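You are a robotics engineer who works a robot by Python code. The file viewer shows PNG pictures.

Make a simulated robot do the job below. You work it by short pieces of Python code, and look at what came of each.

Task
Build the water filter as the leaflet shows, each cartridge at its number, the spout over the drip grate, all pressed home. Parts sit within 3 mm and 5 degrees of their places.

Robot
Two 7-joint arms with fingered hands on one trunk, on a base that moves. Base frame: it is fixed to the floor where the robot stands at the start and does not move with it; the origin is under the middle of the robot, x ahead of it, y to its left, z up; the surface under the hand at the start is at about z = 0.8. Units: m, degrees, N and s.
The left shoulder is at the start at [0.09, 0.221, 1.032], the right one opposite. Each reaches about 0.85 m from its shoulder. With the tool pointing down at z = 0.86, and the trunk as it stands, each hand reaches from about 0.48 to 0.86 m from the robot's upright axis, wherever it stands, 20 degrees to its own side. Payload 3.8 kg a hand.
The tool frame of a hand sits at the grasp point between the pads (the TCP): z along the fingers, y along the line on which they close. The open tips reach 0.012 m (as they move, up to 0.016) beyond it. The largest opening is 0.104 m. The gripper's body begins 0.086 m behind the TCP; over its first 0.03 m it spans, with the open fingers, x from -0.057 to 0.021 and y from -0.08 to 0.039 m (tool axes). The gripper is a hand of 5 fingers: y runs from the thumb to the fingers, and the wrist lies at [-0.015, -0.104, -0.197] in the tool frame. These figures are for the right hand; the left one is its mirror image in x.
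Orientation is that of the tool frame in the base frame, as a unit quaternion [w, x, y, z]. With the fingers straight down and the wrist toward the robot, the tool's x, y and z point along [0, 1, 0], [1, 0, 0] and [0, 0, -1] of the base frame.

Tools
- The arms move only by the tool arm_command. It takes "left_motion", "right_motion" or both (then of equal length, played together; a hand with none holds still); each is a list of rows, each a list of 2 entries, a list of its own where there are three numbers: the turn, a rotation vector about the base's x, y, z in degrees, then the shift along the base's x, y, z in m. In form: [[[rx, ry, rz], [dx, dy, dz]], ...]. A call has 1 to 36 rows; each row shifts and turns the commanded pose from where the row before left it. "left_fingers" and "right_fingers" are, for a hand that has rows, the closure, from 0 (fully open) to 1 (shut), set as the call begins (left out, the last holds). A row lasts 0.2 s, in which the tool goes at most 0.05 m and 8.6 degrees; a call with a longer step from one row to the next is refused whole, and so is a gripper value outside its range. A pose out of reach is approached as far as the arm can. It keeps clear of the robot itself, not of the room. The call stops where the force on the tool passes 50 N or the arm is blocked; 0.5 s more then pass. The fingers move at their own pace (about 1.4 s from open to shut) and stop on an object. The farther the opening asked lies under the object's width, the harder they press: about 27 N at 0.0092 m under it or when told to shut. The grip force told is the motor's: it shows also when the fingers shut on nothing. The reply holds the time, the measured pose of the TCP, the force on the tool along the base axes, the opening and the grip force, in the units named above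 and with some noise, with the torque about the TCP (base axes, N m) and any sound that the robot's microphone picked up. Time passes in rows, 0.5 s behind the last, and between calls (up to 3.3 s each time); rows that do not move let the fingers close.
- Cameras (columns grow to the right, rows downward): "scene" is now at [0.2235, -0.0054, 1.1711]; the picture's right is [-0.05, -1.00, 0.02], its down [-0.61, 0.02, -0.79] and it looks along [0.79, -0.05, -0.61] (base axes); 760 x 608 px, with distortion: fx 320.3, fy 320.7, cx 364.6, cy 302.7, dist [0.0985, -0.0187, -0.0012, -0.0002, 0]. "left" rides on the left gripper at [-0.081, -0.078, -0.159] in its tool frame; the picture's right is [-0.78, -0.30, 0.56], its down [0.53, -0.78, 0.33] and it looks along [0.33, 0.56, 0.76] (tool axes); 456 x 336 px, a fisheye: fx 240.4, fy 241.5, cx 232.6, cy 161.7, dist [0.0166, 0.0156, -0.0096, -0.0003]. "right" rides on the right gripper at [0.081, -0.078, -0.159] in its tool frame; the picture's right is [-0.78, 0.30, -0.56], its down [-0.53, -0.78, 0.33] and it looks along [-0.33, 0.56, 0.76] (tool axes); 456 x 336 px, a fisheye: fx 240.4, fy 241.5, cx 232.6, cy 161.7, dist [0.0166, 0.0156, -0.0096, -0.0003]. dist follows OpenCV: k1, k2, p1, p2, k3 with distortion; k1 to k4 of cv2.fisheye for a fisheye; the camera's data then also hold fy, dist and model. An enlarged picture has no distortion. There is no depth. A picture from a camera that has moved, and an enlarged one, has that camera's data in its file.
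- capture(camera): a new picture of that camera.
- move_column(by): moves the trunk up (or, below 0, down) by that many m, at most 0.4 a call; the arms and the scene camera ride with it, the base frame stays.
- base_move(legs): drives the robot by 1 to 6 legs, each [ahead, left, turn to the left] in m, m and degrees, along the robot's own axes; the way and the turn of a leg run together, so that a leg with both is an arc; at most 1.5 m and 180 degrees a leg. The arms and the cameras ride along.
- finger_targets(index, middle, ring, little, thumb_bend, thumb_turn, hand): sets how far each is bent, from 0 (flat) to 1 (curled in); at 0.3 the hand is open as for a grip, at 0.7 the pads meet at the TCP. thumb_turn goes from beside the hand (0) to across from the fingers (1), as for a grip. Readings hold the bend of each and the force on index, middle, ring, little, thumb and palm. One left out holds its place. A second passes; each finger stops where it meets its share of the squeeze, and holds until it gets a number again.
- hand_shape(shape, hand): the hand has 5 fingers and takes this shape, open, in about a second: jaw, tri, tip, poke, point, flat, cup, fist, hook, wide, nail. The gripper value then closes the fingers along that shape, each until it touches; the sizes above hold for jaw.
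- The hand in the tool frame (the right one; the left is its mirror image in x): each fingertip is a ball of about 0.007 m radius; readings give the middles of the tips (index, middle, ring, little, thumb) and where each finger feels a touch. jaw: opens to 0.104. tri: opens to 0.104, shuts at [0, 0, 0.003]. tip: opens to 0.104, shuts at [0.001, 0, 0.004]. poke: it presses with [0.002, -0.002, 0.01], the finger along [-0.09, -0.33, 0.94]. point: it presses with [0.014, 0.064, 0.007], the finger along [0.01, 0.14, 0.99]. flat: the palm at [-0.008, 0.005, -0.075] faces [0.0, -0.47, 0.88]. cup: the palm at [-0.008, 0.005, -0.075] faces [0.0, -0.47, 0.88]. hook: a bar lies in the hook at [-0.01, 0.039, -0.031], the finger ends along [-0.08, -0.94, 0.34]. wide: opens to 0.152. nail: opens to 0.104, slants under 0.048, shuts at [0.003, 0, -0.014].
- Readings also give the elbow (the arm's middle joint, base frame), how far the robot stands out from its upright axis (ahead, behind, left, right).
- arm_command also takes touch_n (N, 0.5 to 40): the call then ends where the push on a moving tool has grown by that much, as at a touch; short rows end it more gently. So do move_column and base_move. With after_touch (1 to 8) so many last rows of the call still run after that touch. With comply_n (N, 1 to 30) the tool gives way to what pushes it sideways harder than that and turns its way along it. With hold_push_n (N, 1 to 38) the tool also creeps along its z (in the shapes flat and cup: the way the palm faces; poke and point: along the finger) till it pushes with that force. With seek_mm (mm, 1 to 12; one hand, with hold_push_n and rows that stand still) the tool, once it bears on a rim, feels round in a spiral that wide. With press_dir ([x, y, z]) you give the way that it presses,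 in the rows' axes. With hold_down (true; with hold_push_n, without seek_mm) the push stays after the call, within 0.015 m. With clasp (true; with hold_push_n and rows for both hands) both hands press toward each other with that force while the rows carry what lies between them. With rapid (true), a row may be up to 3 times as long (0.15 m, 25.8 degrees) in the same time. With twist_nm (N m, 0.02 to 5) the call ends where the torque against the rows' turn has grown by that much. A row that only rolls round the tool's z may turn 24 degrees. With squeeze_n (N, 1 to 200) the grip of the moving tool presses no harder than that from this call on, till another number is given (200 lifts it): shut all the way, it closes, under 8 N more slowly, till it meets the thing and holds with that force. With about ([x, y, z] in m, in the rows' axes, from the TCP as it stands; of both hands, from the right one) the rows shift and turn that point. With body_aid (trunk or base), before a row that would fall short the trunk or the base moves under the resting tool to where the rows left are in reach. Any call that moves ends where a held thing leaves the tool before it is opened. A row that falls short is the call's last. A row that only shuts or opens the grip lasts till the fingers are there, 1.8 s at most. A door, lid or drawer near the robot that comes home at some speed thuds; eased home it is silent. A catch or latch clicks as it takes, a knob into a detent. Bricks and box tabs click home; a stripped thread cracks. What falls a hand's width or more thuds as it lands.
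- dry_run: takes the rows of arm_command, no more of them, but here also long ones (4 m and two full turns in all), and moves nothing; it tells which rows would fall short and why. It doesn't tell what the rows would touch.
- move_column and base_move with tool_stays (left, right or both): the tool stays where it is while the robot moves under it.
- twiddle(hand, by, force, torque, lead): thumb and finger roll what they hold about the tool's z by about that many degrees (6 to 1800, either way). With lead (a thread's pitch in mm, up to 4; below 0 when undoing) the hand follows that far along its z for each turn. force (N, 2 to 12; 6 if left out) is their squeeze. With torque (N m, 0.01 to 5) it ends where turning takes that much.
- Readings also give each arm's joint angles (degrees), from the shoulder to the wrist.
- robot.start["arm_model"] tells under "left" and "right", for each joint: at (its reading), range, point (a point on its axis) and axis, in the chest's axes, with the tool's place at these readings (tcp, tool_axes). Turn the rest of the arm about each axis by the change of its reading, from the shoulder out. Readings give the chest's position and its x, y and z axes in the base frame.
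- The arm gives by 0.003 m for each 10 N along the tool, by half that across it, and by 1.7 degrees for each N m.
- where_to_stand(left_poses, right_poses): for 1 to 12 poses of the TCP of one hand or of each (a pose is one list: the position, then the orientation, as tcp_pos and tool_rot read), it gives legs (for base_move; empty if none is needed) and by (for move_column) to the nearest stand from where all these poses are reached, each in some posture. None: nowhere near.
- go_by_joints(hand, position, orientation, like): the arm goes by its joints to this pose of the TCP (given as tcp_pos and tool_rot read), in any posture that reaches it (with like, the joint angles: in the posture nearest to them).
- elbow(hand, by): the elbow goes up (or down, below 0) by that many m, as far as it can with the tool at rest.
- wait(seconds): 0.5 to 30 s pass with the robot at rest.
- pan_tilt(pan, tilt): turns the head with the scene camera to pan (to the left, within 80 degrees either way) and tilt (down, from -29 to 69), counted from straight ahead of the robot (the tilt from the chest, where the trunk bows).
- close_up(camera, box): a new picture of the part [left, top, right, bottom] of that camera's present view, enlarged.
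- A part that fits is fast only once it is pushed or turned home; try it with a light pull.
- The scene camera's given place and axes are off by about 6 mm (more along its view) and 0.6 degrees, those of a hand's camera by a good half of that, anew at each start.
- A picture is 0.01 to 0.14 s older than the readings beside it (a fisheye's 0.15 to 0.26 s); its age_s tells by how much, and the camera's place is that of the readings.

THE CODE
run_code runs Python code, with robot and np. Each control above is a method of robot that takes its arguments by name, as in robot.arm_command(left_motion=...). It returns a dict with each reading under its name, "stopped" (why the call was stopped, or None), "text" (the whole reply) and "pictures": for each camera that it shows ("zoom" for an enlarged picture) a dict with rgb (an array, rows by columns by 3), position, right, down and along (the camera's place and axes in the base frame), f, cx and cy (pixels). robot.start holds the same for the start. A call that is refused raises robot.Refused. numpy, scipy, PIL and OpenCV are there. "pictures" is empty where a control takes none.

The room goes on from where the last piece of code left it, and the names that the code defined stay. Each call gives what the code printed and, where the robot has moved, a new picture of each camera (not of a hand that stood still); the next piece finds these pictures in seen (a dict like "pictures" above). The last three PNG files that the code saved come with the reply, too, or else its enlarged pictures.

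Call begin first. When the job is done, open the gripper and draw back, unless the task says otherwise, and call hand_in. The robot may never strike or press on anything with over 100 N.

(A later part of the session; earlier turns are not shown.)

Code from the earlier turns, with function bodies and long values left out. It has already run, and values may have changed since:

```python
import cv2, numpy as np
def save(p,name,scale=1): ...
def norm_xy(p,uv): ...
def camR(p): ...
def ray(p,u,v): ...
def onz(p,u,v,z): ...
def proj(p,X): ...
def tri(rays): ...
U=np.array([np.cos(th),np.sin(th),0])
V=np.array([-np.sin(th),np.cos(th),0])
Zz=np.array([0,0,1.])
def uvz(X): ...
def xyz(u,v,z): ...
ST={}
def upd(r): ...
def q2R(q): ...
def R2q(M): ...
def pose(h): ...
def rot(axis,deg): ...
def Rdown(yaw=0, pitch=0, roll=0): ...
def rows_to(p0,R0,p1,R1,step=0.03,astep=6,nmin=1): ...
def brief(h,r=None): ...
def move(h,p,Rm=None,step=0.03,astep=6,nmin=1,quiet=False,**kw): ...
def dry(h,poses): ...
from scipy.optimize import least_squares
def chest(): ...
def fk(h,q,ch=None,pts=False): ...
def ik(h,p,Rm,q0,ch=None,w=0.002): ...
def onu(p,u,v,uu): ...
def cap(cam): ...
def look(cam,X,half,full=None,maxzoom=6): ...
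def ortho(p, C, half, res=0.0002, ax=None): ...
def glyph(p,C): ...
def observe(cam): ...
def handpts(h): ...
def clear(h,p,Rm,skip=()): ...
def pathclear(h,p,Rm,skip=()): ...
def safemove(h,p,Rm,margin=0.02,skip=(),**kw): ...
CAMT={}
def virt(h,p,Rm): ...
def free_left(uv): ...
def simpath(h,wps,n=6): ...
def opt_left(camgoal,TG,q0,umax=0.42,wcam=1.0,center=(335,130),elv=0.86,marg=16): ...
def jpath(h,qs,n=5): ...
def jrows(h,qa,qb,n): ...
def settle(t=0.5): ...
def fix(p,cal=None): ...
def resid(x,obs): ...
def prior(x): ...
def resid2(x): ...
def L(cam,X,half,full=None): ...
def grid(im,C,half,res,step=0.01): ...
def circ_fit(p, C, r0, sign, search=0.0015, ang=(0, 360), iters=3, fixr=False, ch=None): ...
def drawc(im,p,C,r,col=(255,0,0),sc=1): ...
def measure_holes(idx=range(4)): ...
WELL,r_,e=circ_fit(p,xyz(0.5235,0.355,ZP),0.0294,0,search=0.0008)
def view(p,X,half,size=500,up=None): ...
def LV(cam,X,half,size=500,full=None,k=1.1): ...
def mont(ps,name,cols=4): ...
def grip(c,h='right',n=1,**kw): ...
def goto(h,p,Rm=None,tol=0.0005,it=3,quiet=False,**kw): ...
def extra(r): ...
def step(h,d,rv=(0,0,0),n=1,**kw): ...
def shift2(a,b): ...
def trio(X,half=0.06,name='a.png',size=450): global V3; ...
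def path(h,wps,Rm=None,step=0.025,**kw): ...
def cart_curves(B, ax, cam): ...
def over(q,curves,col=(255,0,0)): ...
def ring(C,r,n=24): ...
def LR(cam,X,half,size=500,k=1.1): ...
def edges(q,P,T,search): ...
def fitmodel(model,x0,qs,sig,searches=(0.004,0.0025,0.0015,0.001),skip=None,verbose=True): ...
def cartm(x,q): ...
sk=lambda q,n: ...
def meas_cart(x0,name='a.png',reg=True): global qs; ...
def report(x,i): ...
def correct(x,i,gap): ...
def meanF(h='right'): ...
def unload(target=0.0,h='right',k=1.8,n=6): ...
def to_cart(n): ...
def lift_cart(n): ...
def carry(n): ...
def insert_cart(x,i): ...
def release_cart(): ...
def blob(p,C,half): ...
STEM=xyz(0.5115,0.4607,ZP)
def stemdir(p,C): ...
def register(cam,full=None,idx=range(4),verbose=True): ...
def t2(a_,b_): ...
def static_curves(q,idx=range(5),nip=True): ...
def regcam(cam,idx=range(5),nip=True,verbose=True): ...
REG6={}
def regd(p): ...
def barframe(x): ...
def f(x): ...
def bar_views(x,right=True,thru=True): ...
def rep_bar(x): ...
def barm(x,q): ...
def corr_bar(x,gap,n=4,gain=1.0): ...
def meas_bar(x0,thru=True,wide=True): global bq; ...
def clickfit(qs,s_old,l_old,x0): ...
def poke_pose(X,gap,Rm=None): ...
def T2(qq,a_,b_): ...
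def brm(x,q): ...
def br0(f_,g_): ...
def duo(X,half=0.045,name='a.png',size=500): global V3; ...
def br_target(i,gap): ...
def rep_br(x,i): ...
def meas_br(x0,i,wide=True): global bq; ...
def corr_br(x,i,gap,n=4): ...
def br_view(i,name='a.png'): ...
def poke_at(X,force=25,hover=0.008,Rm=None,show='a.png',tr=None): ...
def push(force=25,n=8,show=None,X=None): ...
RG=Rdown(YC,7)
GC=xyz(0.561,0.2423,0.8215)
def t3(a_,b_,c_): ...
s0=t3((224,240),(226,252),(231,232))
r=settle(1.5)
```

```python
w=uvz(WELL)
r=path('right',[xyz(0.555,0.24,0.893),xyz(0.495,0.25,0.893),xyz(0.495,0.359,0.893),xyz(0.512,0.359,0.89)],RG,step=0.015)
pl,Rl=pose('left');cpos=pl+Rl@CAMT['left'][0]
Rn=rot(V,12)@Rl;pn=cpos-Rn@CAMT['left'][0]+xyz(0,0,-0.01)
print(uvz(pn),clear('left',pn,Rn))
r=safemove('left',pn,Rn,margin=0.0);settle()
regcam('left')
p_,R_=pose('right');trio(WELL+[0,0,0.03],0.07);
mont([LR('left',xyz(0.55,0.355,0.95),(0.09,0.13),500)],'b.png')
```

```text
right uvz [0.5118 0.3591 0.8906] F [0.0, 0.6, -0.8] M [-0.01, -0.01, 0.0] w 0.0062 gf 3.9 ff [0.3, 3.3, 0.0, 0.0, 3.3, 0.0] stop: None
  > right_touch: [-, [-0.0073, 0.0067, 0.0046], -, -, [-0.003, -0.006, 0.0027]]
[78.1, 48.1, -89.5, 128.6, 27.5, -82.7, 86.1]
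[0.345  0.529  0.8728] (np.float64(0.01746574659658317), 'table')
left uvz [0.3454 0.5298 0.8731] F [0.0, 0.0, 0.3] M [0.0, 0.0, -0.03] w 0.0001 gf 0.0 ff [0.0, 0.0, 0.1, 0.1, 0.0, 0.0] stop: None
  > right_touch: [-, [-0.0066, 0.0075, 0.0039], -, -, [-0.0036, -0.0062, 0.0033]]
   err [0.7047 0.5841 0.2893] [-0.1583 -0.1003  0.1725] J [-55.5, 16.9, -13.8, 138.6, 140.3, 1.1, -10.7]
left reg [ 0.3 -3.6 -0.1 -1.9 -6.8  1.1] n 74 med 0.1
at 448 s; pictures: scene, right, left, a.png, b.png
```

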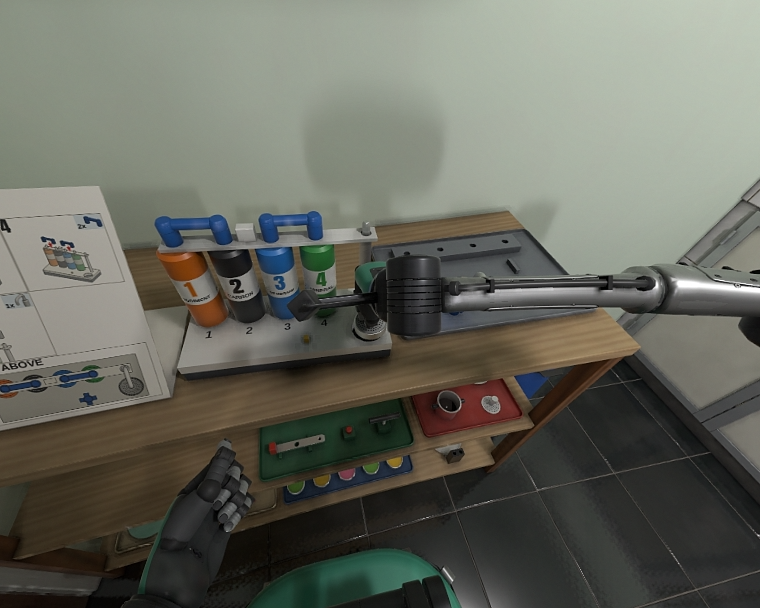

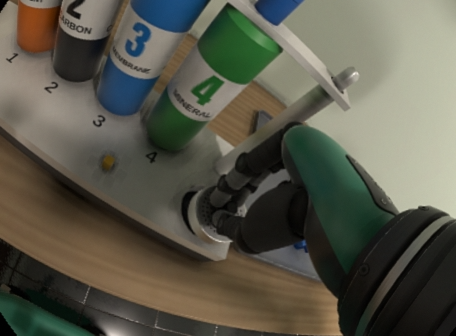

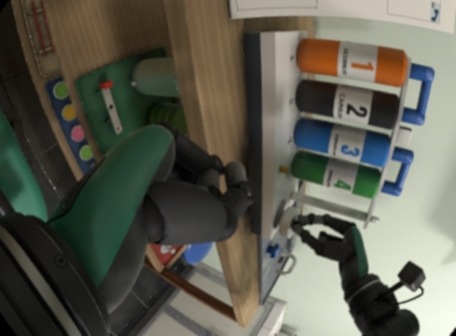

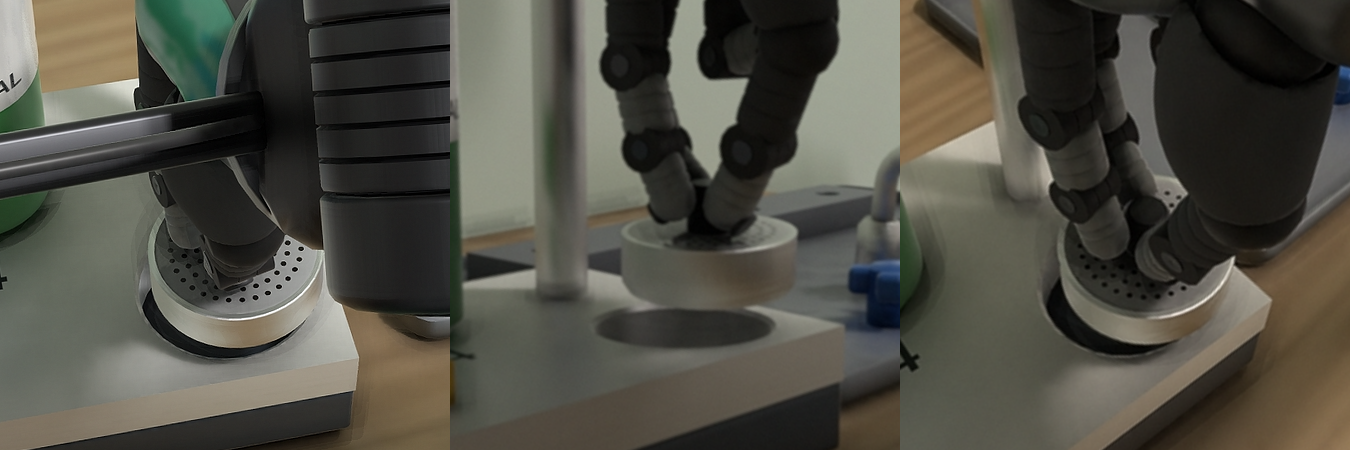

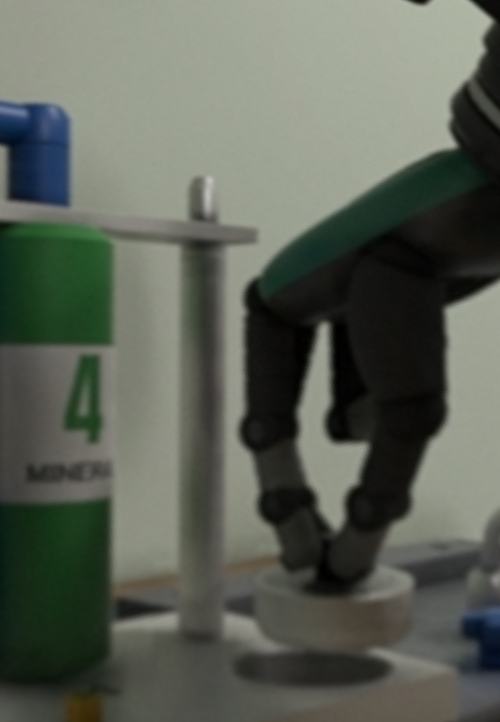

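```python
def circ_curves(B,ax,q,spec):
    ax=ax/np.linalg.norm(ax);w=q['position']-B;w=w-(w@ax)*ax;D=np.linalg.norm(w);w/=D;s_=np.cross(ax,w);out=[]
    for sp in spec:
        if sp[0]=='arc':
            _,r,z,a0,a1,n,name=sp;A=np.radians(np.linspace(a0,a1,n));out.append((B+z*ax+r*(np.cos(A)[:,None]*w+np.sin(A)[:,None]*s_),-np.sin(A)[:,None]*w+np.cos(A)[:,None]*s_,name))
        else:
            _,r,z0,z1,n,name,sgs=sp;ph=np.arccos(r/D)
            for sg in sgs:
                e=w*np.cos(ph)+sg*s_*np.sin(ph);z=np.linspace(z0,z1,n);out.append((B+r*e+z[:,None]*ax,np.tile(ax,(n,1)),name))
    return out
def regview(q,curves,searches=(0.003,0.002,0.001)):
    P=np.vstack([c[0] for c in curves]);T=np.vstack([c[1] for c in curves]);x=np.zeros(2);c0=(q['cx'],q['cy'])
    for se in searches:
        m=edges(q,P,T,se)
        def f(x):
            return np.r_[(((proj(dict(q,cx=c0[0]+x[0],cy=c0[1]+x[1]),P)-m[0])*m[1]).sum(1)*m[3]*1000)[m[2]],x*0.01]
        so=least_squares(f,x,loss='cauchy',f_scale=0.4);x=so.x;q['cx'],q['cy']=c0[0]+x[0],c0[1]+x[1]
    print('  ',q['cam'],'shift mm',(x*m[3].mean()*1000).round(1),'med',np.median(np.abs(so.fun)).round(2),m[2].sum())
def wellc(q):
    if q['cam']=='left': return circ_curves(WELL,Zz,q,[('arc',0.0283,-0.0005,-110,110,30,'well')])
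    return circ_curves(WELL,Zz,q,[('arc',0.0278,-0.0015,-75,35,20,'well')])
def gratem(x,q):
    sp=[('arc',0.0266,0.0175,-110,-20 if q['cam']!='left' else 110,14,'top'),('line',0.027,0.003,0.015,5,'side',(-1,1) if q['cam']=='left' else (-1,))]
    if q['cam']=='left': sp=[('arc',0.0268,0.0172,-80,80,16,'top'),sp[1],('arc',0.0258,0.0003,-50,50,12,'bot')]
    else: sp=[('arc',0.0270,0.0168,-130,70,26,'top'),sp[1],('arc',0.027,0.0015,-70,50,14,'bot')]
    return circ_curves(xyz(*x[:3]),Zz+x[3]*U+x[4]*V,q,sp)
def meas_gr(x0,wide=True):
    global gq
    REG6['left']=np.zeros(6)
    gq=[LR(c,WELL+[0,0,0.015],0.045,450) for c in ['scene','left','right']]
    for q in gq[1:]: regview(q,wellc(q))
    x=fitmodel(gratem,x0,gq,[.004,.004,.004,.05,.05],searches=((0.003,) if wide else ())+(0.002,0.0013,0.001))
    mont([over(q,gratem(x,q)+wellc(q)) for q in gq],'a.png');print('off',((x[:3]-uvz(WELL))*1000).round(1),np.degrees(x[3:]).round(1));return x
xg=meas_gr(np.r_[0.5135,0.354,0.859,0,0])
```

```text
left shift mm [3.2 1.6] med 0.16 30
   right shift mm [-0.7  0.2] med 0.04 19
   scene {'top': (26, 0.18), 'side': (5, 0.09), 'bot': (14, 0.09)}
   left {'top': (16, 0.17), 'side': (10, 0.36), 'bot': (12, 0.62)}
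   right {'top': (23, 0.21), 'side': (5, 0.29), 'bot': (14, 0.24)}
off [-8.8 -1.9 13.3] [-1.7  1.9]
at 448 s; pictures: a.png
```

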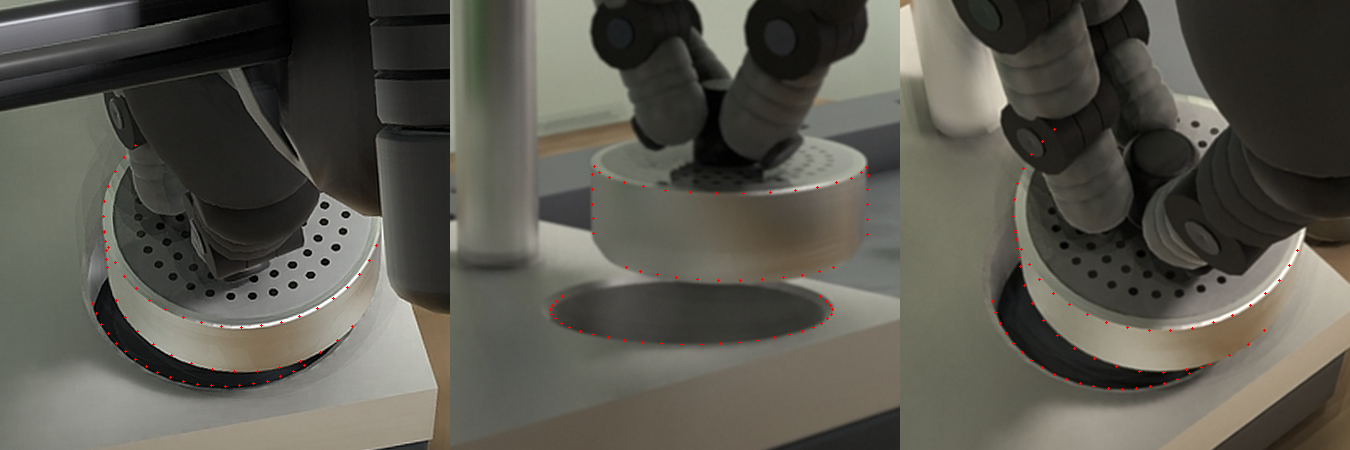

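```python
def corr_axis(x,target,n=4,**kw):
    B=xyz(*x[:3]);rv=np.degrees(-x[3]*V+x[4]*U)
    r=step('right',target-B,rv,n=n,about=list(map(float,B-pose('right')[0])),**kw);brief('right');extra(r);settle();return np.r_[uvz(target),0,0]
xg=meas_gr(corr_axis(xg,WELL+[0,0,0.004],n=6,touch_n=3))
```

```text
right uvz [0.5203 0.3597 0.8811] F [0.5, 0.4, -0.9] M [-0.02, 0.01, 0.0] w 0.0061 gf 3.3 ff [0.3, 3.0, 0.0, 0.0, 3.1, 0.1] stop: None
  > right_touch: [[0.0022, 0.0022, 0.003], [-0.0067, 0.0071, 0.004], -, -, [-0.0025, -0.0056, 0.0031]]
   left shift mm [3.2 1.6] med 0.09 27
   right shift mm [0.1 1. ] med 0.04 20
   scene {'top': (23, 0.61), 'side': (3, 0.53), 'bot': (13, 0.18)}
   left {'top': (15, 0.46), 'side': (9, 0.13), 'bot': (12, 0.35)}
   right {'top': (24, 0.39), 'side': (5, 0.29), 'bot': (14, 0.32)}
off [0.7 0.1 3.8] [ 0.3 -0.3]
at 451 s; pictures: scene, right, a.png
```

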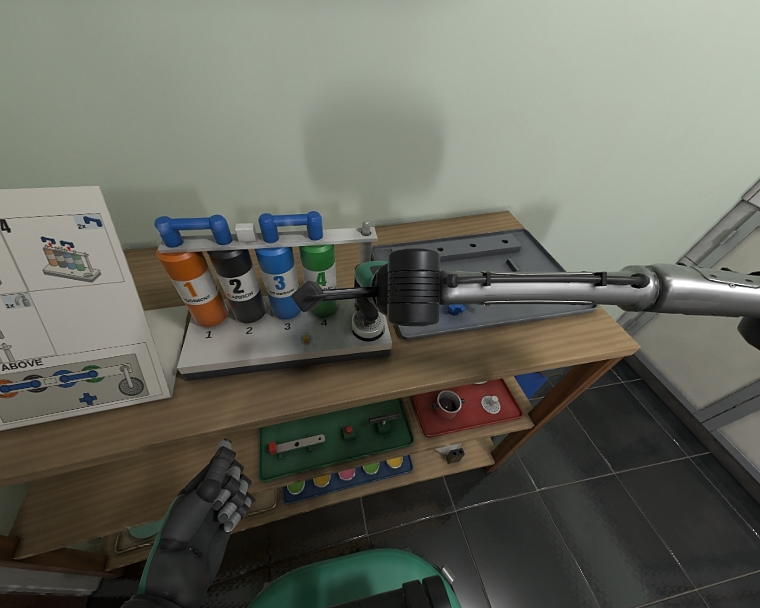

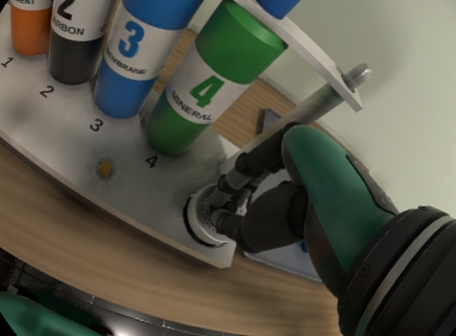

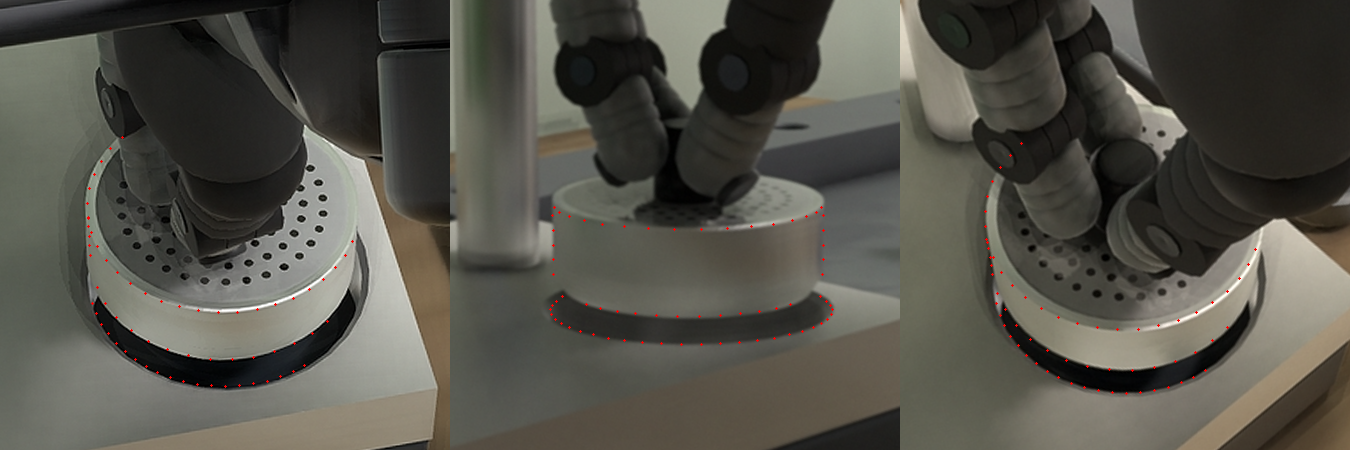

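```python
z0=ST['right_tcp_pos'][2]
r=step('right',xyz(-0.0005,0,-0.012),n=8,touch_n=3);brief('right');extra(r)
if not r['stopped']:
    r=step('right',(0,0,-0.012),n=10,touch_n=4);brief('right');extra(r)
print(z0-ST['right_tcp_pos'][2]);settle();trio(WELL+[0,0,0.012],0.045);
```

```text
right uvz [0.5208 0.3604 0.8707] F [-0.3, -0.5, -1.3] M [0.0, -0.01, 0.01] w 0.0054 gf 8.6 ff [1.2, 7.4, 0.0, 0.0, 7.6, 0.0] stop: None
  > right_touch: [[0.0018, 0.001, 0.0017], [-0.0071, 0.0074, 0.0041], -, -, [-0.0014, -0.0053, 0.0036]]
right uvz [0.5211 0.3603 0.8591] F [0.2, 0.1, 1.6] M [-0.04, -0.02, 0.01] w 0.0059 gf 9.2 ff [2.0, 9.1, 0.1, 0.0, 8.3, 0.1] stop: None
  > right_touch: [[0.0016, 0.0022, 0.0016], [-0.0074, 0.0083, 0.0036], -, -, [-0.0023, -0.0054, 0.003]]
0.02210000000000001
at 456 s; pictures: scene, right, a.png
```

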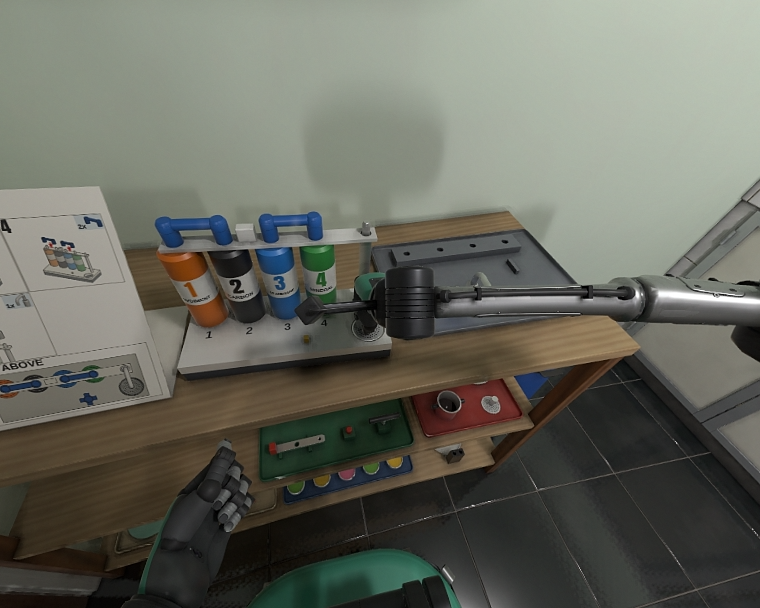

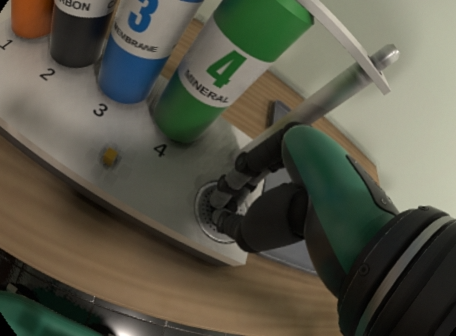

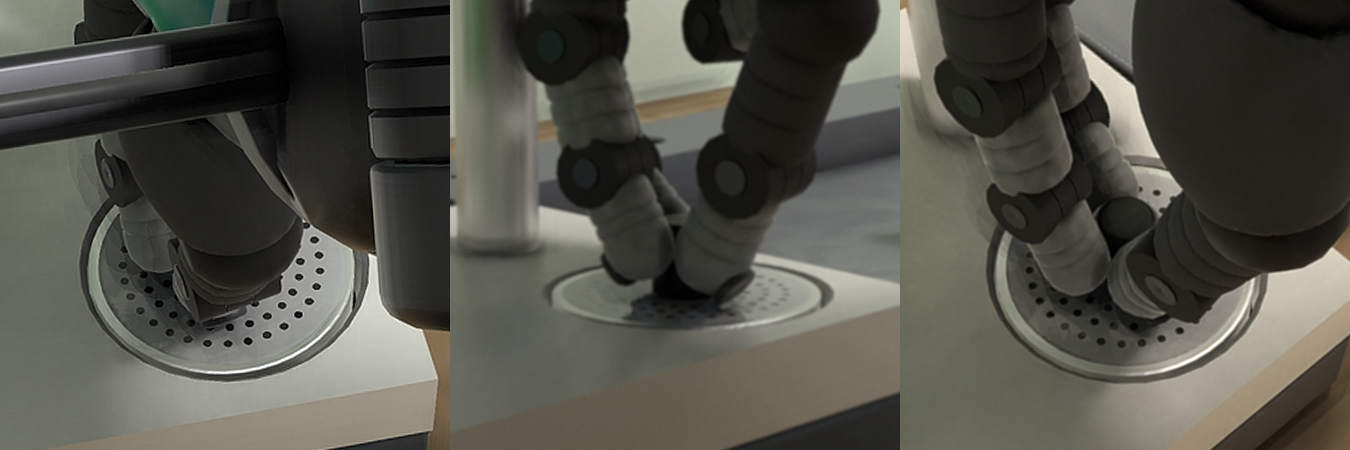

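```python
r=step('right',xyz(-0.002,-0.002,0.001),n=2,right_fingers=0.82);brief('right');extra(r)
r=step('right',(0,0,0.02),n=4,touch_n=3);brief('right');extra(r)
r=step('right',xyz(-0.035,0,0.015),n=4);brief('right')
r=upd(robot.hand_shape(shape='poke',hand='right'));settle()
X=WELL+[0,0,0.0145]+xyz(0.001,-0.0005,0)
poke_at(X,tr=0.895);trio(X,0.04,'b.png')
r=push(18);trio(X,0.04)
r=step('right',(0,0,0.025),n=5);brief('right');extra(r)
```

```text
right uvz [0.5187 0.3586 0.8587] F [-0.2, 1.0, -0.6] M [0.0, 0.03, -0.03] w 0.0125 gf 0.0 ff [0.6, 0.3, 0.0, 0.1, 0.0, 0.0] stop: None
  > right_touch: [[0.0025, 0.0057, 0.0015], [-0.0056, 0.01, 0.0043], -, -, -]
right uvz [0.5184 0.357  0.8777] F [-0.1, -0.5, 0.5] M [0.0, -0.03, -0.02] w 0.0183 gf 0.1 ff [0.1, 0.0, 0.0, 0.0, 0.0, 0.1] stop: None
right uvz [0.4848 0.3577 0.8952] F [-0.2, -0.6, -0.5] M [0.01, 0.0, 0.0] w 0.0183 gf 0.1 ff [0.1, 0.0, 0.1, 0.0, 0.0, 0.1] stop: None
right uvz [0.5227 0.3533 0.8765] F [0.3, 0.5, 0.1] M [0.01, 0.0, 0.01] w 0.0001 gf 0.1 ff [0.1, 0.0, 0.0, 0.0, 0.0, 0.0] stop: None
[75.8, 49.5, -94.1, 129.0, 13.9, -80.0, 90.8]
right uvz [0.5204 0.3539 0.8785] F [0.5, -2.0, -0.8] M [0.01, -0.01, 0.02] w 0.0001 gf 0.0 ff [0.0, 0.0, 0.0, 0.0, 0.0, 0.0] stop: None
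   err [-2.2  2.1  1.7] [-0.08 -0.11 -0.37] J [75.8, 49.3, -93.8, 129.2, 14.2, -80.7, 90.9]
right uvz [0.5231 0.3541 0.8657] F [1.0, -1.7, 18.5] M [0.06, -0.01, 0.02] w 0.0001 gf 0.0 ff [19.9, 0.0, 0.0, 0.0, 0.1, 0.0] stop: None
  > left_mean force: [0.04, 0.04, 0.0]
  > right_mean force: [-0.16, -1.33, 15.09]
  > right_touch: [[0.0021, -0.0005, 0.0072], -, -, -, -]
sank 0.0026999999999999247
right uvz [0.5239 0.3534 0.8815] F [0.0, 0.0, 0.1] M [0.03, 0.04, -0.02] w 0.0001 gf 0.1 ff [0.0, 0.0, 0.1, 0.0, 0.0, 0.0] stop: None
at 469 s; pictures: scene, right, b.png, a.png
```

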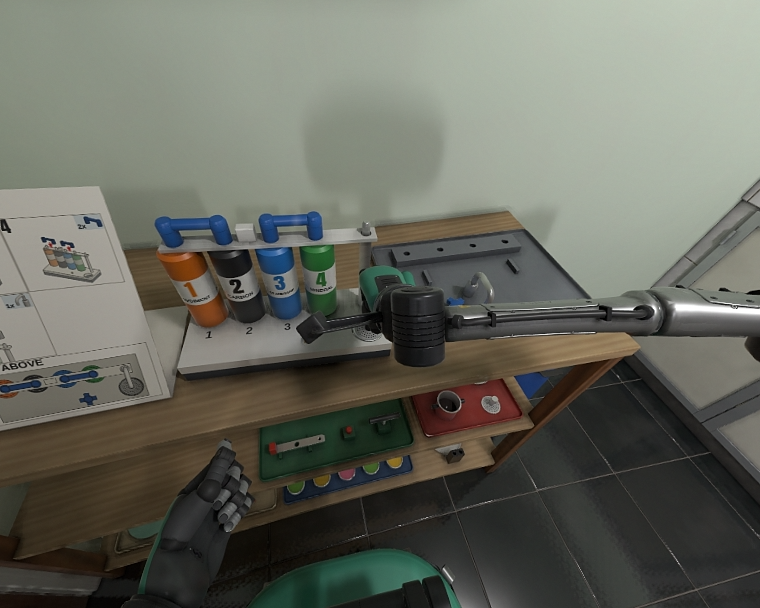

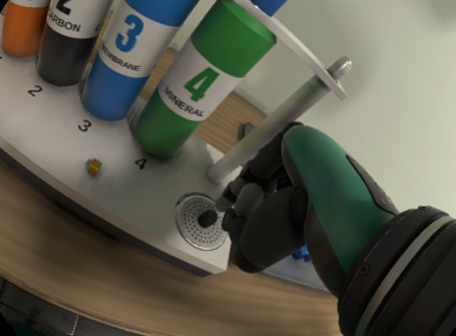

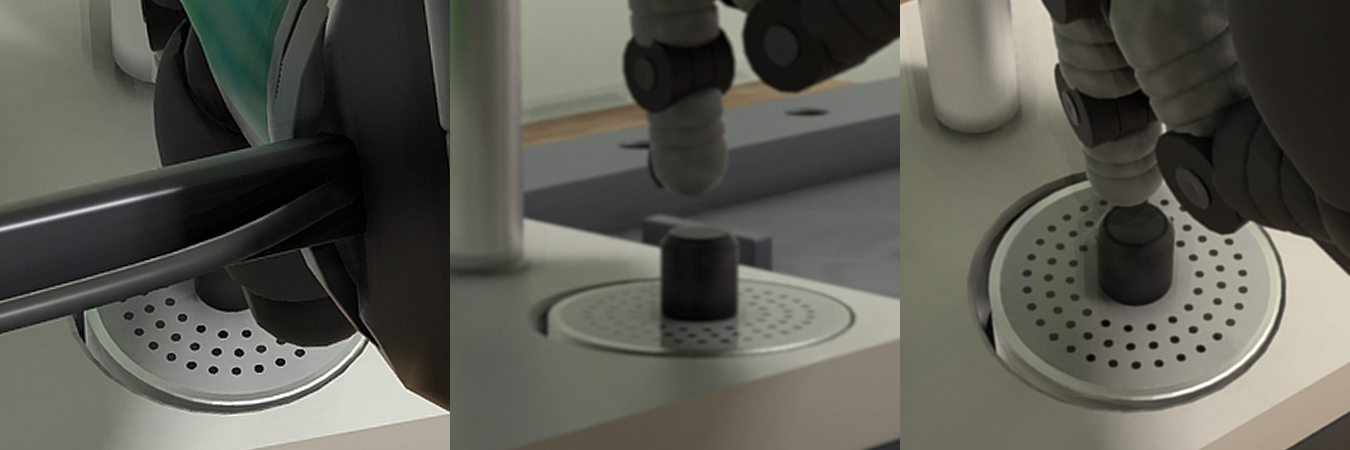

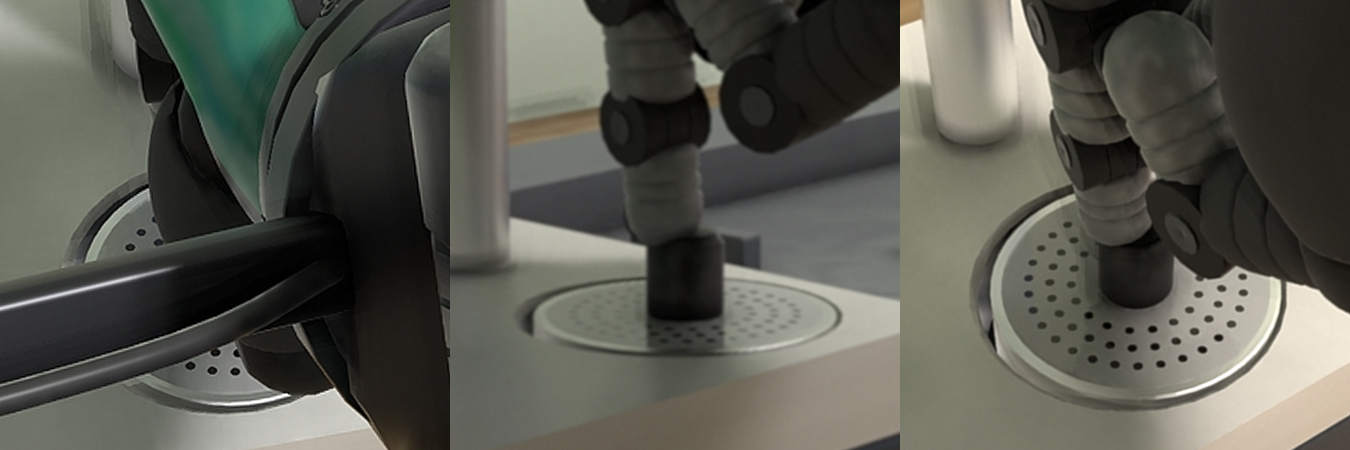

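```python
r=path('right',[xyz(0.49,0.353,0.895),xyz(0.50,0.22,0.93)])
r=upd(robot.hand_shape(shape='tip',hand='right'));settle()
r=grip(0.70,n=2);print(r['right_gripper_width'],r['right_fingertips'])
RK1=Rdown(-12.7,0,-26);RK2=Rdown(44.2,0,-26)
KC=xyz(0.5700,0.1724,0.8235)
dry('right',[(KC+[0,0,0.08],RK1),(KC,RK1),(xyz(0.49,0.2,0.9),RK1),(xyz(0.48,0.40,0.9),RK2),(STEM+[0,0,0.05],RK2),(STEM+[0,0,0.02],RK2)])
for P_,R_ in [(KC,RK1),(STEM+[0,0,0.022],RK2),(STEM+[0,0,0.022],Rdown(-45.8,5,0))]:
    q,e,a_=ik('right',P_,R_,ST['right_joint angles']);print(q.round(0),e,uvz(fk('right',q,pts=True)[2][3]),'cam',uvz(P_+R_@CAMT['right'][0]))
p_,R_=pose('right');trio(p_+[0,0,0.04],0.08);
```

```text
right uvz [0.4986 0.2209 0.9308] F [1.1, -1.7, 0.3] M [0.01, -0.01, 0.0] w 0.0001 gf 0.1 ff [0.0, 0.0, 0.0, 0.0, 0.0, 0.1] stop: None
[76.9, 82.4, -87.0, 142.1, 23.5, -63.3, 79.1]
0.0305 [[-0.0003, 0.0218, 0.0041], [-0.0094, -0.0041, -0.0471], [-0.0248, -0.0072, -0.0554], [-0.0357, -0.0078, -0.0611], [0.0, -0.0232, 0.0035]]
every row is in reach
right fingertips at the last pose, as now bent (base frame): [[0.66, 0.262, 0.861], [0.63, 0.265, 0.911], [0.632, 0.254, 0.925], [0.634, 0.247, 0.935], [0.619, 0.245, 0.862]]
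[ 71.  52. -86. 106.  26. -88.  66.] 5.185820449549786e-06 [0.2853 0.0145 1.0814] cam [0.5262 0.3297 0.9313]
[ 71.  28. -86. 116.  23. -80.  37.] 5.30815809339031e-06 [0.3437 0.1135 1.0509] cam [0.3558 0.5099 0.9744]
[ 102.    3. -114.   96.   66.  -99.  140.] 8.375900042825202e-06 [0.3913 0.2353 1.1835] cam [0.5069 0.5831 1.0192]
at 475 s; pictures: scene, right, a.png
```

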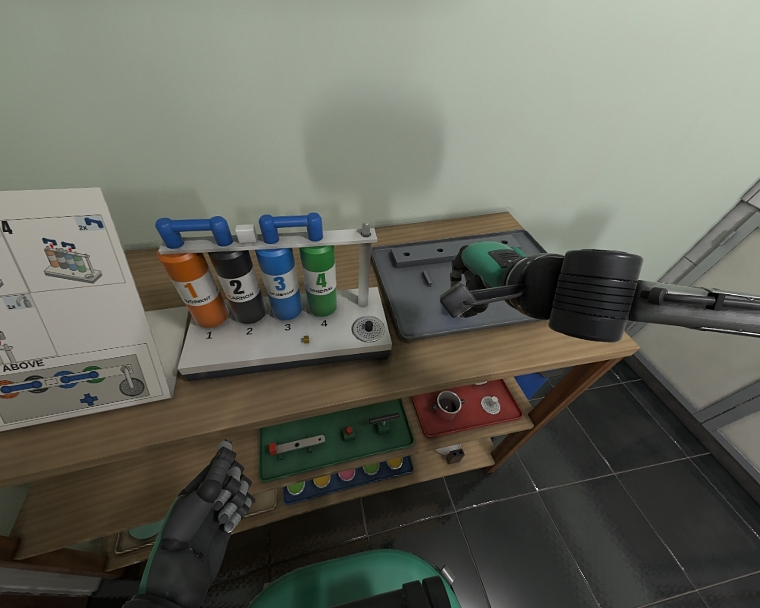

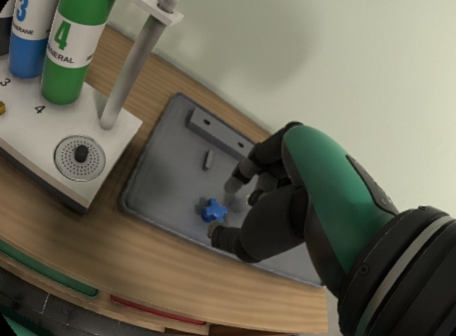

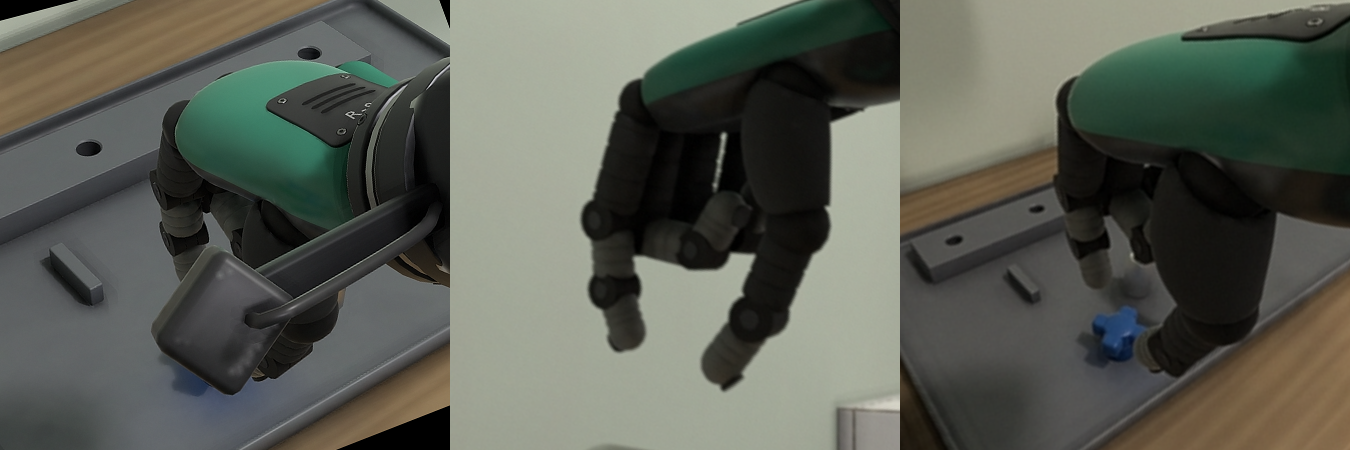

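```python
PKn=KC-RK1@np.array([0,-0.0005,0.0038])
r=path('right',[(xyz(0.53,0.20,0.93),Rdown(-8,5,-15)),(PKn+[0,0,0.075],RK1),(PKn+[0,0,0.05],RK1)],right_fingers=0.67,step=0.015)
r=move('right',PKn+[0,0,0.02],RK1,step=0.005,touch_n=2);settle()
trio(KC+[0,0,0.012],0.04);V3k=V3
mont([LV(c,KC+xyz(0,-0.02,0.04),0.07,450) for c in ['scene','left','right']],'b.png')
```

```text
right uvz [0.5702 0.1733 0.8759] F [-0.5, 0.8, -0.3] M [0.01, 0.02, 0.03] w 0.0339 gf 0.1 ff [0.0, 0.0, 0.0, 0.0, 0.1, 0.0] stop: None
[82.3, 53.4, -91.2, 110.0, 34.5, -91.1, 65.2]
right uvz [0.5716 0.174  0.8478] F [-0.3, -0.8, -0.4] M [-0.02, 0.0, -0.03] w 0.0339 gf 0.1 ff [0.0, 0.0, 0.0, 0.0, 0.0, 0.0] stop: None
   err [ 0.7049 -0.2033  0.8846] [ 0.1127  0.1092 -0.1115] J [81.3, 52.4, -94.1, 108.2, 32.6, -88.6, 67.6]
at 479 s; pictures: scene, right, a.png, b.png
```

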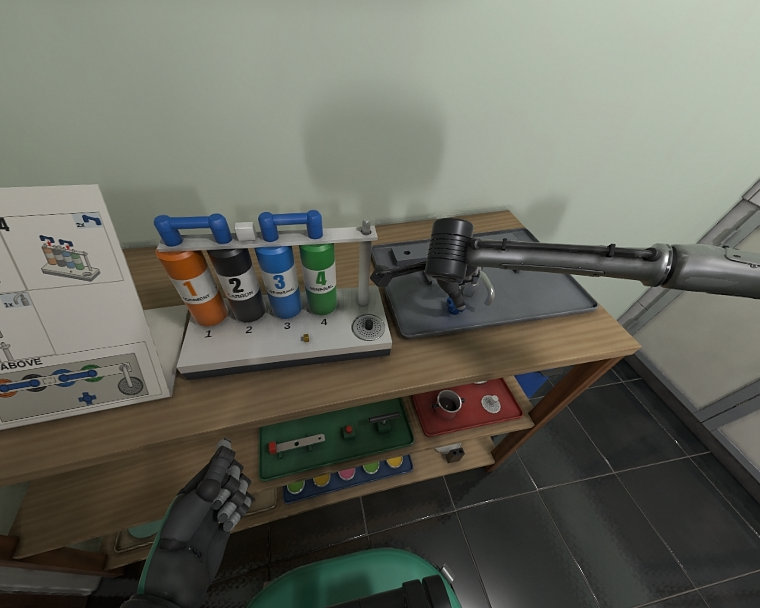

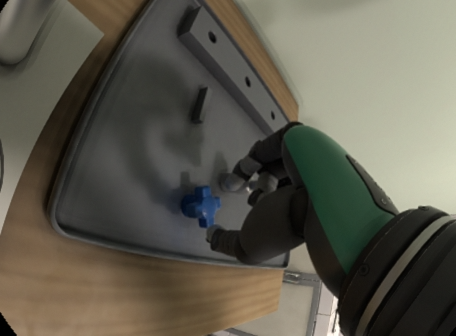

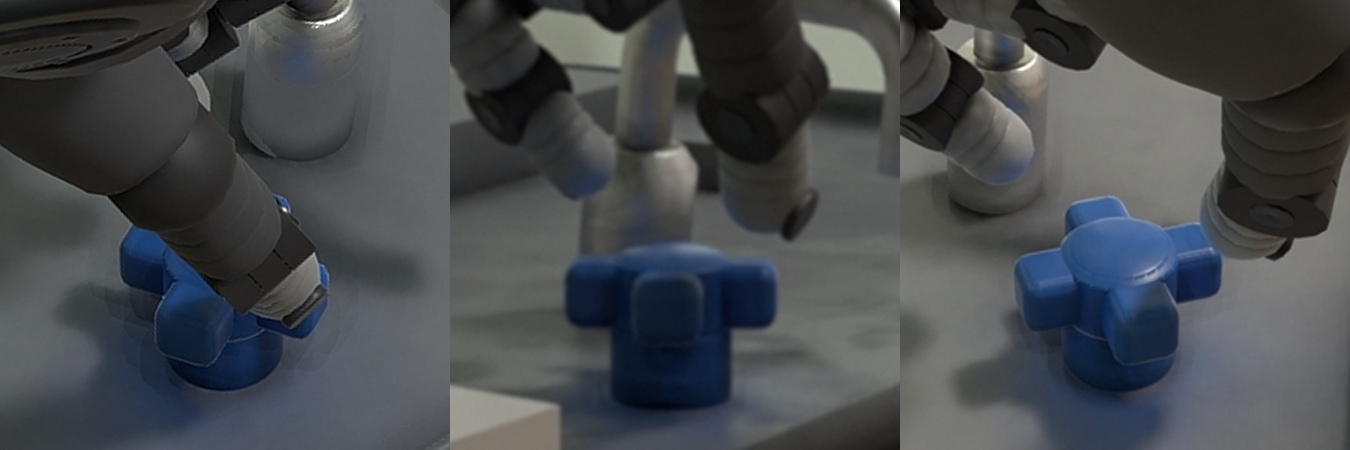

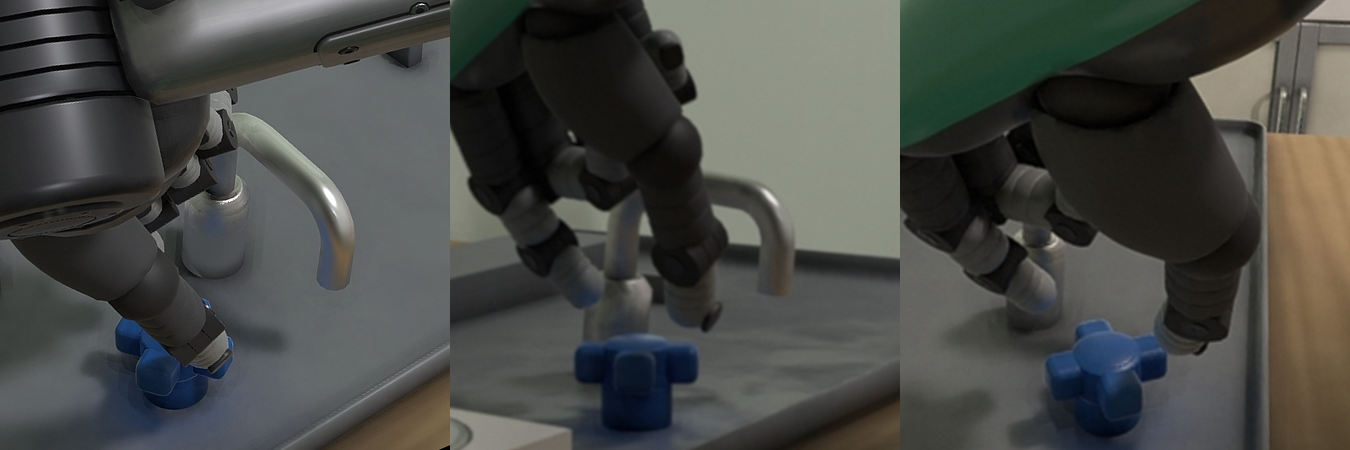

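```python
V3=V3k
k0=t3(None,(222,257),(217,250));print(k0)
Mk=rot(Zz,-12.7)
for n,a_,b_,c_ in [('index',None,(131,162),(98,151)),('thumb',None,(313,198),(342,220))]:
    print(n,(Mk.T@(t3(a_,b_,c_)-k0)*1000).round(1))
print('thumb by scene',Mk.T@(t3((289,280),(313,198),(342,220))-uvz(KC))*1000)
```

```text
[0.5713 0.1717 0.8292]
index [24.4  0.1 14.1]
thumb [-23.   -0.7  14. ]
thumb by scene [-21.5145  -2.3187  18.7525]
at 479 s; pictures: none, as the robot has not moved
```

```python
r=step('right',xyz(-0.0007,0.0005,-0.020),n=10,touch_n=2);brief('right');extra(r)
trio(KC+[0,0,0.003],0.035,'b.png');
if not r['stopped']:
    r=grip(1.0,squeeze_n=3);brief('right')
    r=grip(1.0,squeeze_n=7,n=3);brief('right');extra(r);print(r['right_fingertips'])
trio(KC+[0,0,0.003],0.035);
```

```text
right uvz [0.5699 0.1755 0.8275] F [0.6, 0.6, -0.9] M [-0.01, 0.03, -0.01] w 0.0339 gf 0.1 ff [0.0, 0.1, 0.0, 0.0, 0.0, 0.0] stop: None
right uvz [0.5698 0.1753 0.8276] F [-0.6, -0.6, 0.4] M [0.0, -0.03, -0.03] w 0.0183 gf 2.4 ff [2.6, 0.0, 0.0, 0.0, 2.3, 0.0] stop: None
right uvz [0.5697 0.1754 0.8277] F [-0.6, -0.3, 0.0] M [0.02, 0.01, -0.03] w 0.0164 gf 7.3 ff [6.9, 0.1, 0.0, 0.0, 6.9, 0.1] stop: None
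  > left_mean force: [-0.11, -0.17, -0.04]
  > right_mean force: [0.02, 0.11, 0.23]
  > right_touch: [[0.0001, 0.0121, 0.0043], -, -, -, [-0.0001, -0.013, 0.0022]]
[[-0.0006, 0.0153, 0.004], [-0.0074, -0.0028, -0.0584], [-0.0241, -0.0059, -0.064], [-0.0372, -0.005, -0.0692], [0.0002, -0.0165, 0.0031]]
at 484 s; pictures: scene, right, b.png, a.png
```

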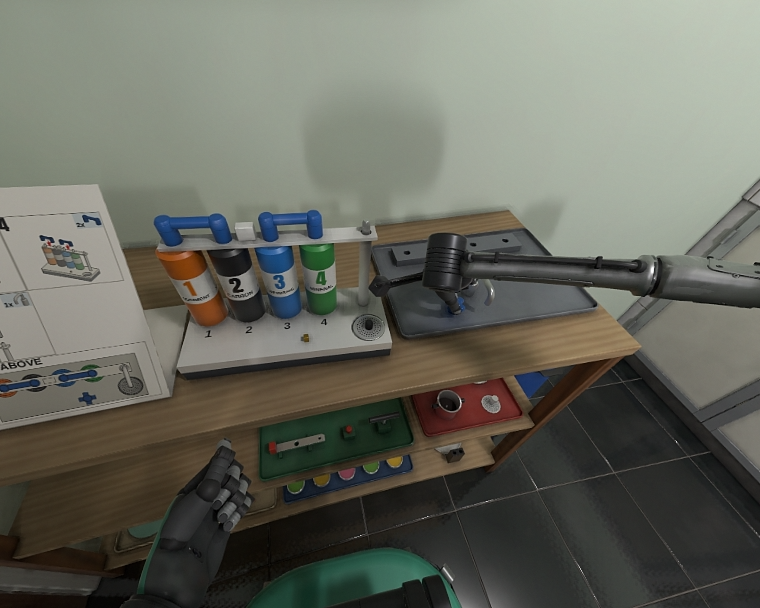

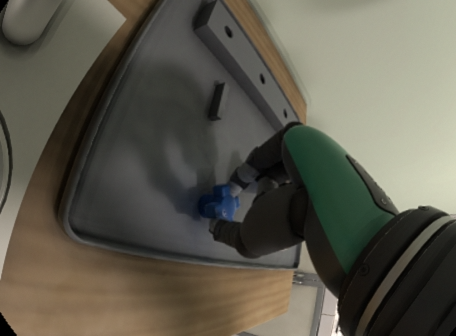

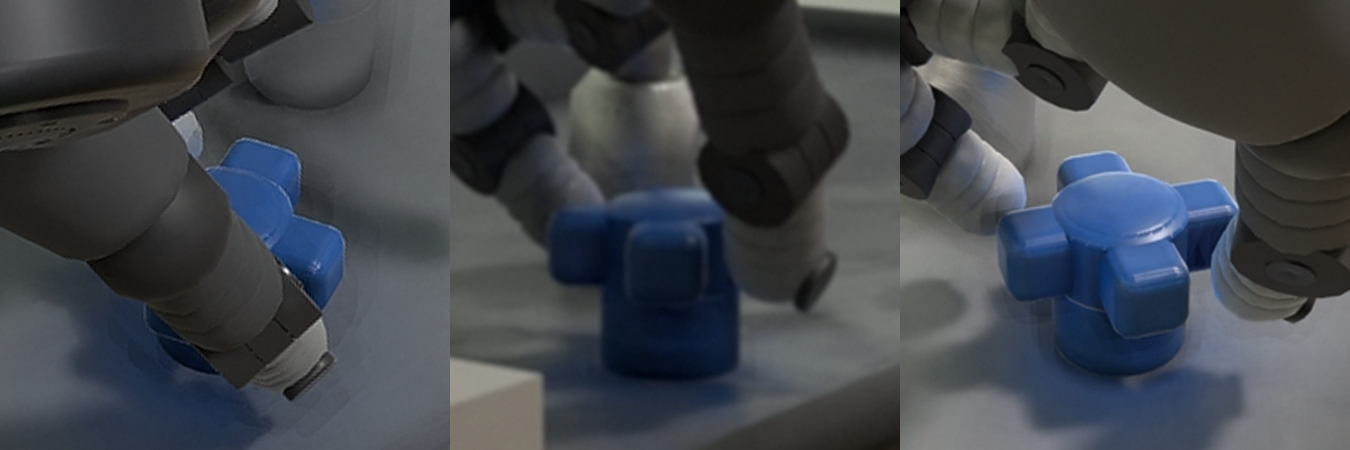

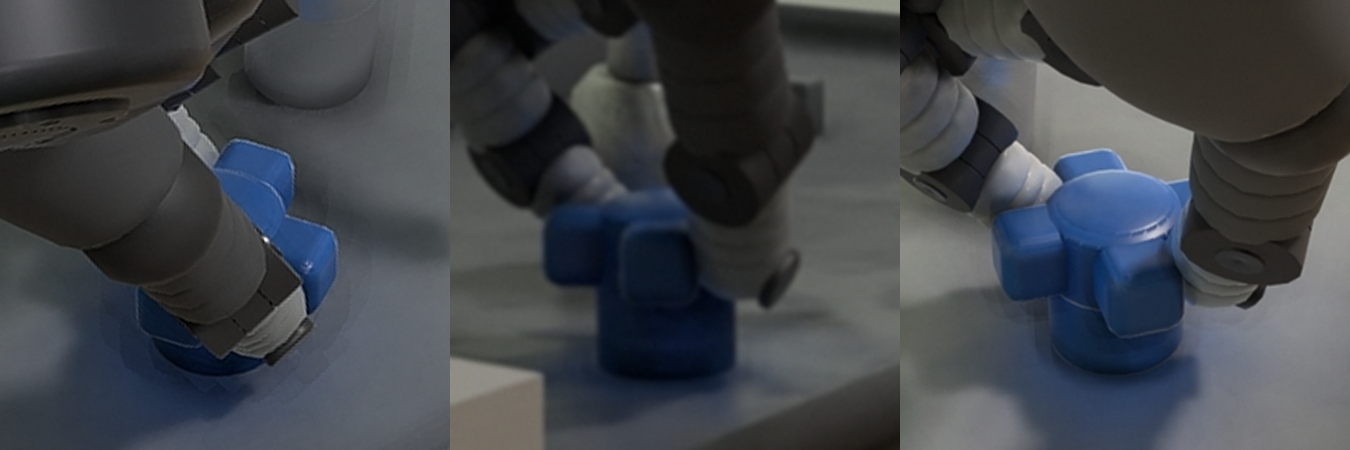

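```python
import inspect
r=robot.wait(seconds=0.5); upd(r)
print(r['text'][:2500])
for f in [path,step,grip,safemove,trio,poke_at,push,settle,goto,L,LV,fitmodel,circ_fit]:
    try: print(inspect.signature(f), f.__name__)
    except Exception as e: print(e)
```

```text
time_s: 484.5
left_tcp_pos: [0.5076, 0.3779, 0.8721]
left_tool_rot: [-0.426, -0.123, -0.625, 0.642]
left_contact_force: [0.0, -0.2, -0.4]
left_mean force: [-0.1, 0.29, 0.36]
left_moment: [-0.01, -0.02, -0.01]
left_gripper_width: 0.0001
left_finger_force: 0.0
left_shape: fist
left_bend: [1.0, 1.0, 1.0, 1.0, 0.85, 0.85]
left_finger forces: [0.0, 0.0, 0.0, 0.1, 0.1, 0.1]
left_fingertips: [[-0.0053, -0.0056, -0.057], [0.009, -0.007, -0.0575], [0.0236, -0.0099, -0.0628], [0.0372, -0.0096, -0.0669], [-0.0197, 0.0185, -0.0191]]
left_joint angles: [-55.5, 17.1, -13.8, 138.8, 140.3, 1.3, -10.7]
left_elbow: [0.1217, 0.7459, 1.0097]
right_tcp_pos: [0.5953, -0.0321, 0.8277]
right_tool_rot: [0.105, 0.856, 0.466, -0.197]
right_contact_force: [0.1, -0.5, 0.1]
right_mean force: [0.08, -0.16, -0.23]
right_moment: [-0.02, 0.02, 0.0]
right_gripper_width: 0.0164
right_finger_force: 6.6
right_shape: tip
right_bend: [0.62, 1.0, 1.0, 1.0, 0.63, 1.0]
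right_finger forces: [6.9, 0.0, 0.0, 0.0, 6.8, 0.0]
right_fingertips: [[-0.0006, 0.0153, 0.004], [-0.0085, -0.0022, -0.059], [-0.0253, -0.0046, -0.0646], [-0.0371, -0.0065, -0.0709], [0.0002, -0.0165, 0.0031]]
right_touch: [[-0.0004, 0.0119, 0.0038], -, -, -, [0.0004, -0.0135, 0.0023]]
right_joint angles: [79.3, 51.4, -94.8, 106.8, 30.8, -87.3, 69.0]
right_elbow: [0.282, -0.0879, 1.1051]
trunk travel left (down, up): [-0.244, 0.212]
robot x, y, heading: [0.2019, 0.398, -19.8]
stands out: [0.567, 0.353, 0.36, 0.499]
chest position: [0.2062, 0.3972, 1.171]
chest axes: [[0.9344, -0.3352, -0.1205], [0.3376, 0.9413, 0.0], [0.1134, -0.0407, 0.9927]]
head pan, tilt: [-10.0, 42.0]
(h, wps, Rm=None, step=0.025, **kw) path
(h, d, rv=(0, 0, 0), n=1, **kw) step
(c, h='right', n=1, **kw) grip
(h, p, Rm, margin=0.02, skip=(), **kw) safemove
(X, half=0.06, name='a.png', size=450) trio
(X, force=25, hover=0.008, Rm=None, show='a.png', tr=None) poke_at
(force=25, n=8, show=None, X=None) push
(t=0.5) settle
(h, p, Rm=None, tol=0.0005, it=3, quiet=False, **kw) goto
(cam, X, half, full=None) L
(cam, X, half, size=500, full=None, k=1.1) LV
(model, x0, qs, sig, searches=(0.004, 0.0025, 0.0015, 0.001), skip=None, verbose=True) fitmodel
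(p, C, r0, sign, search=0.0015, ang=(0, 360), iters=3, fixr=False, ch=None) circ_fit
at 485 s; pictures: scene
```

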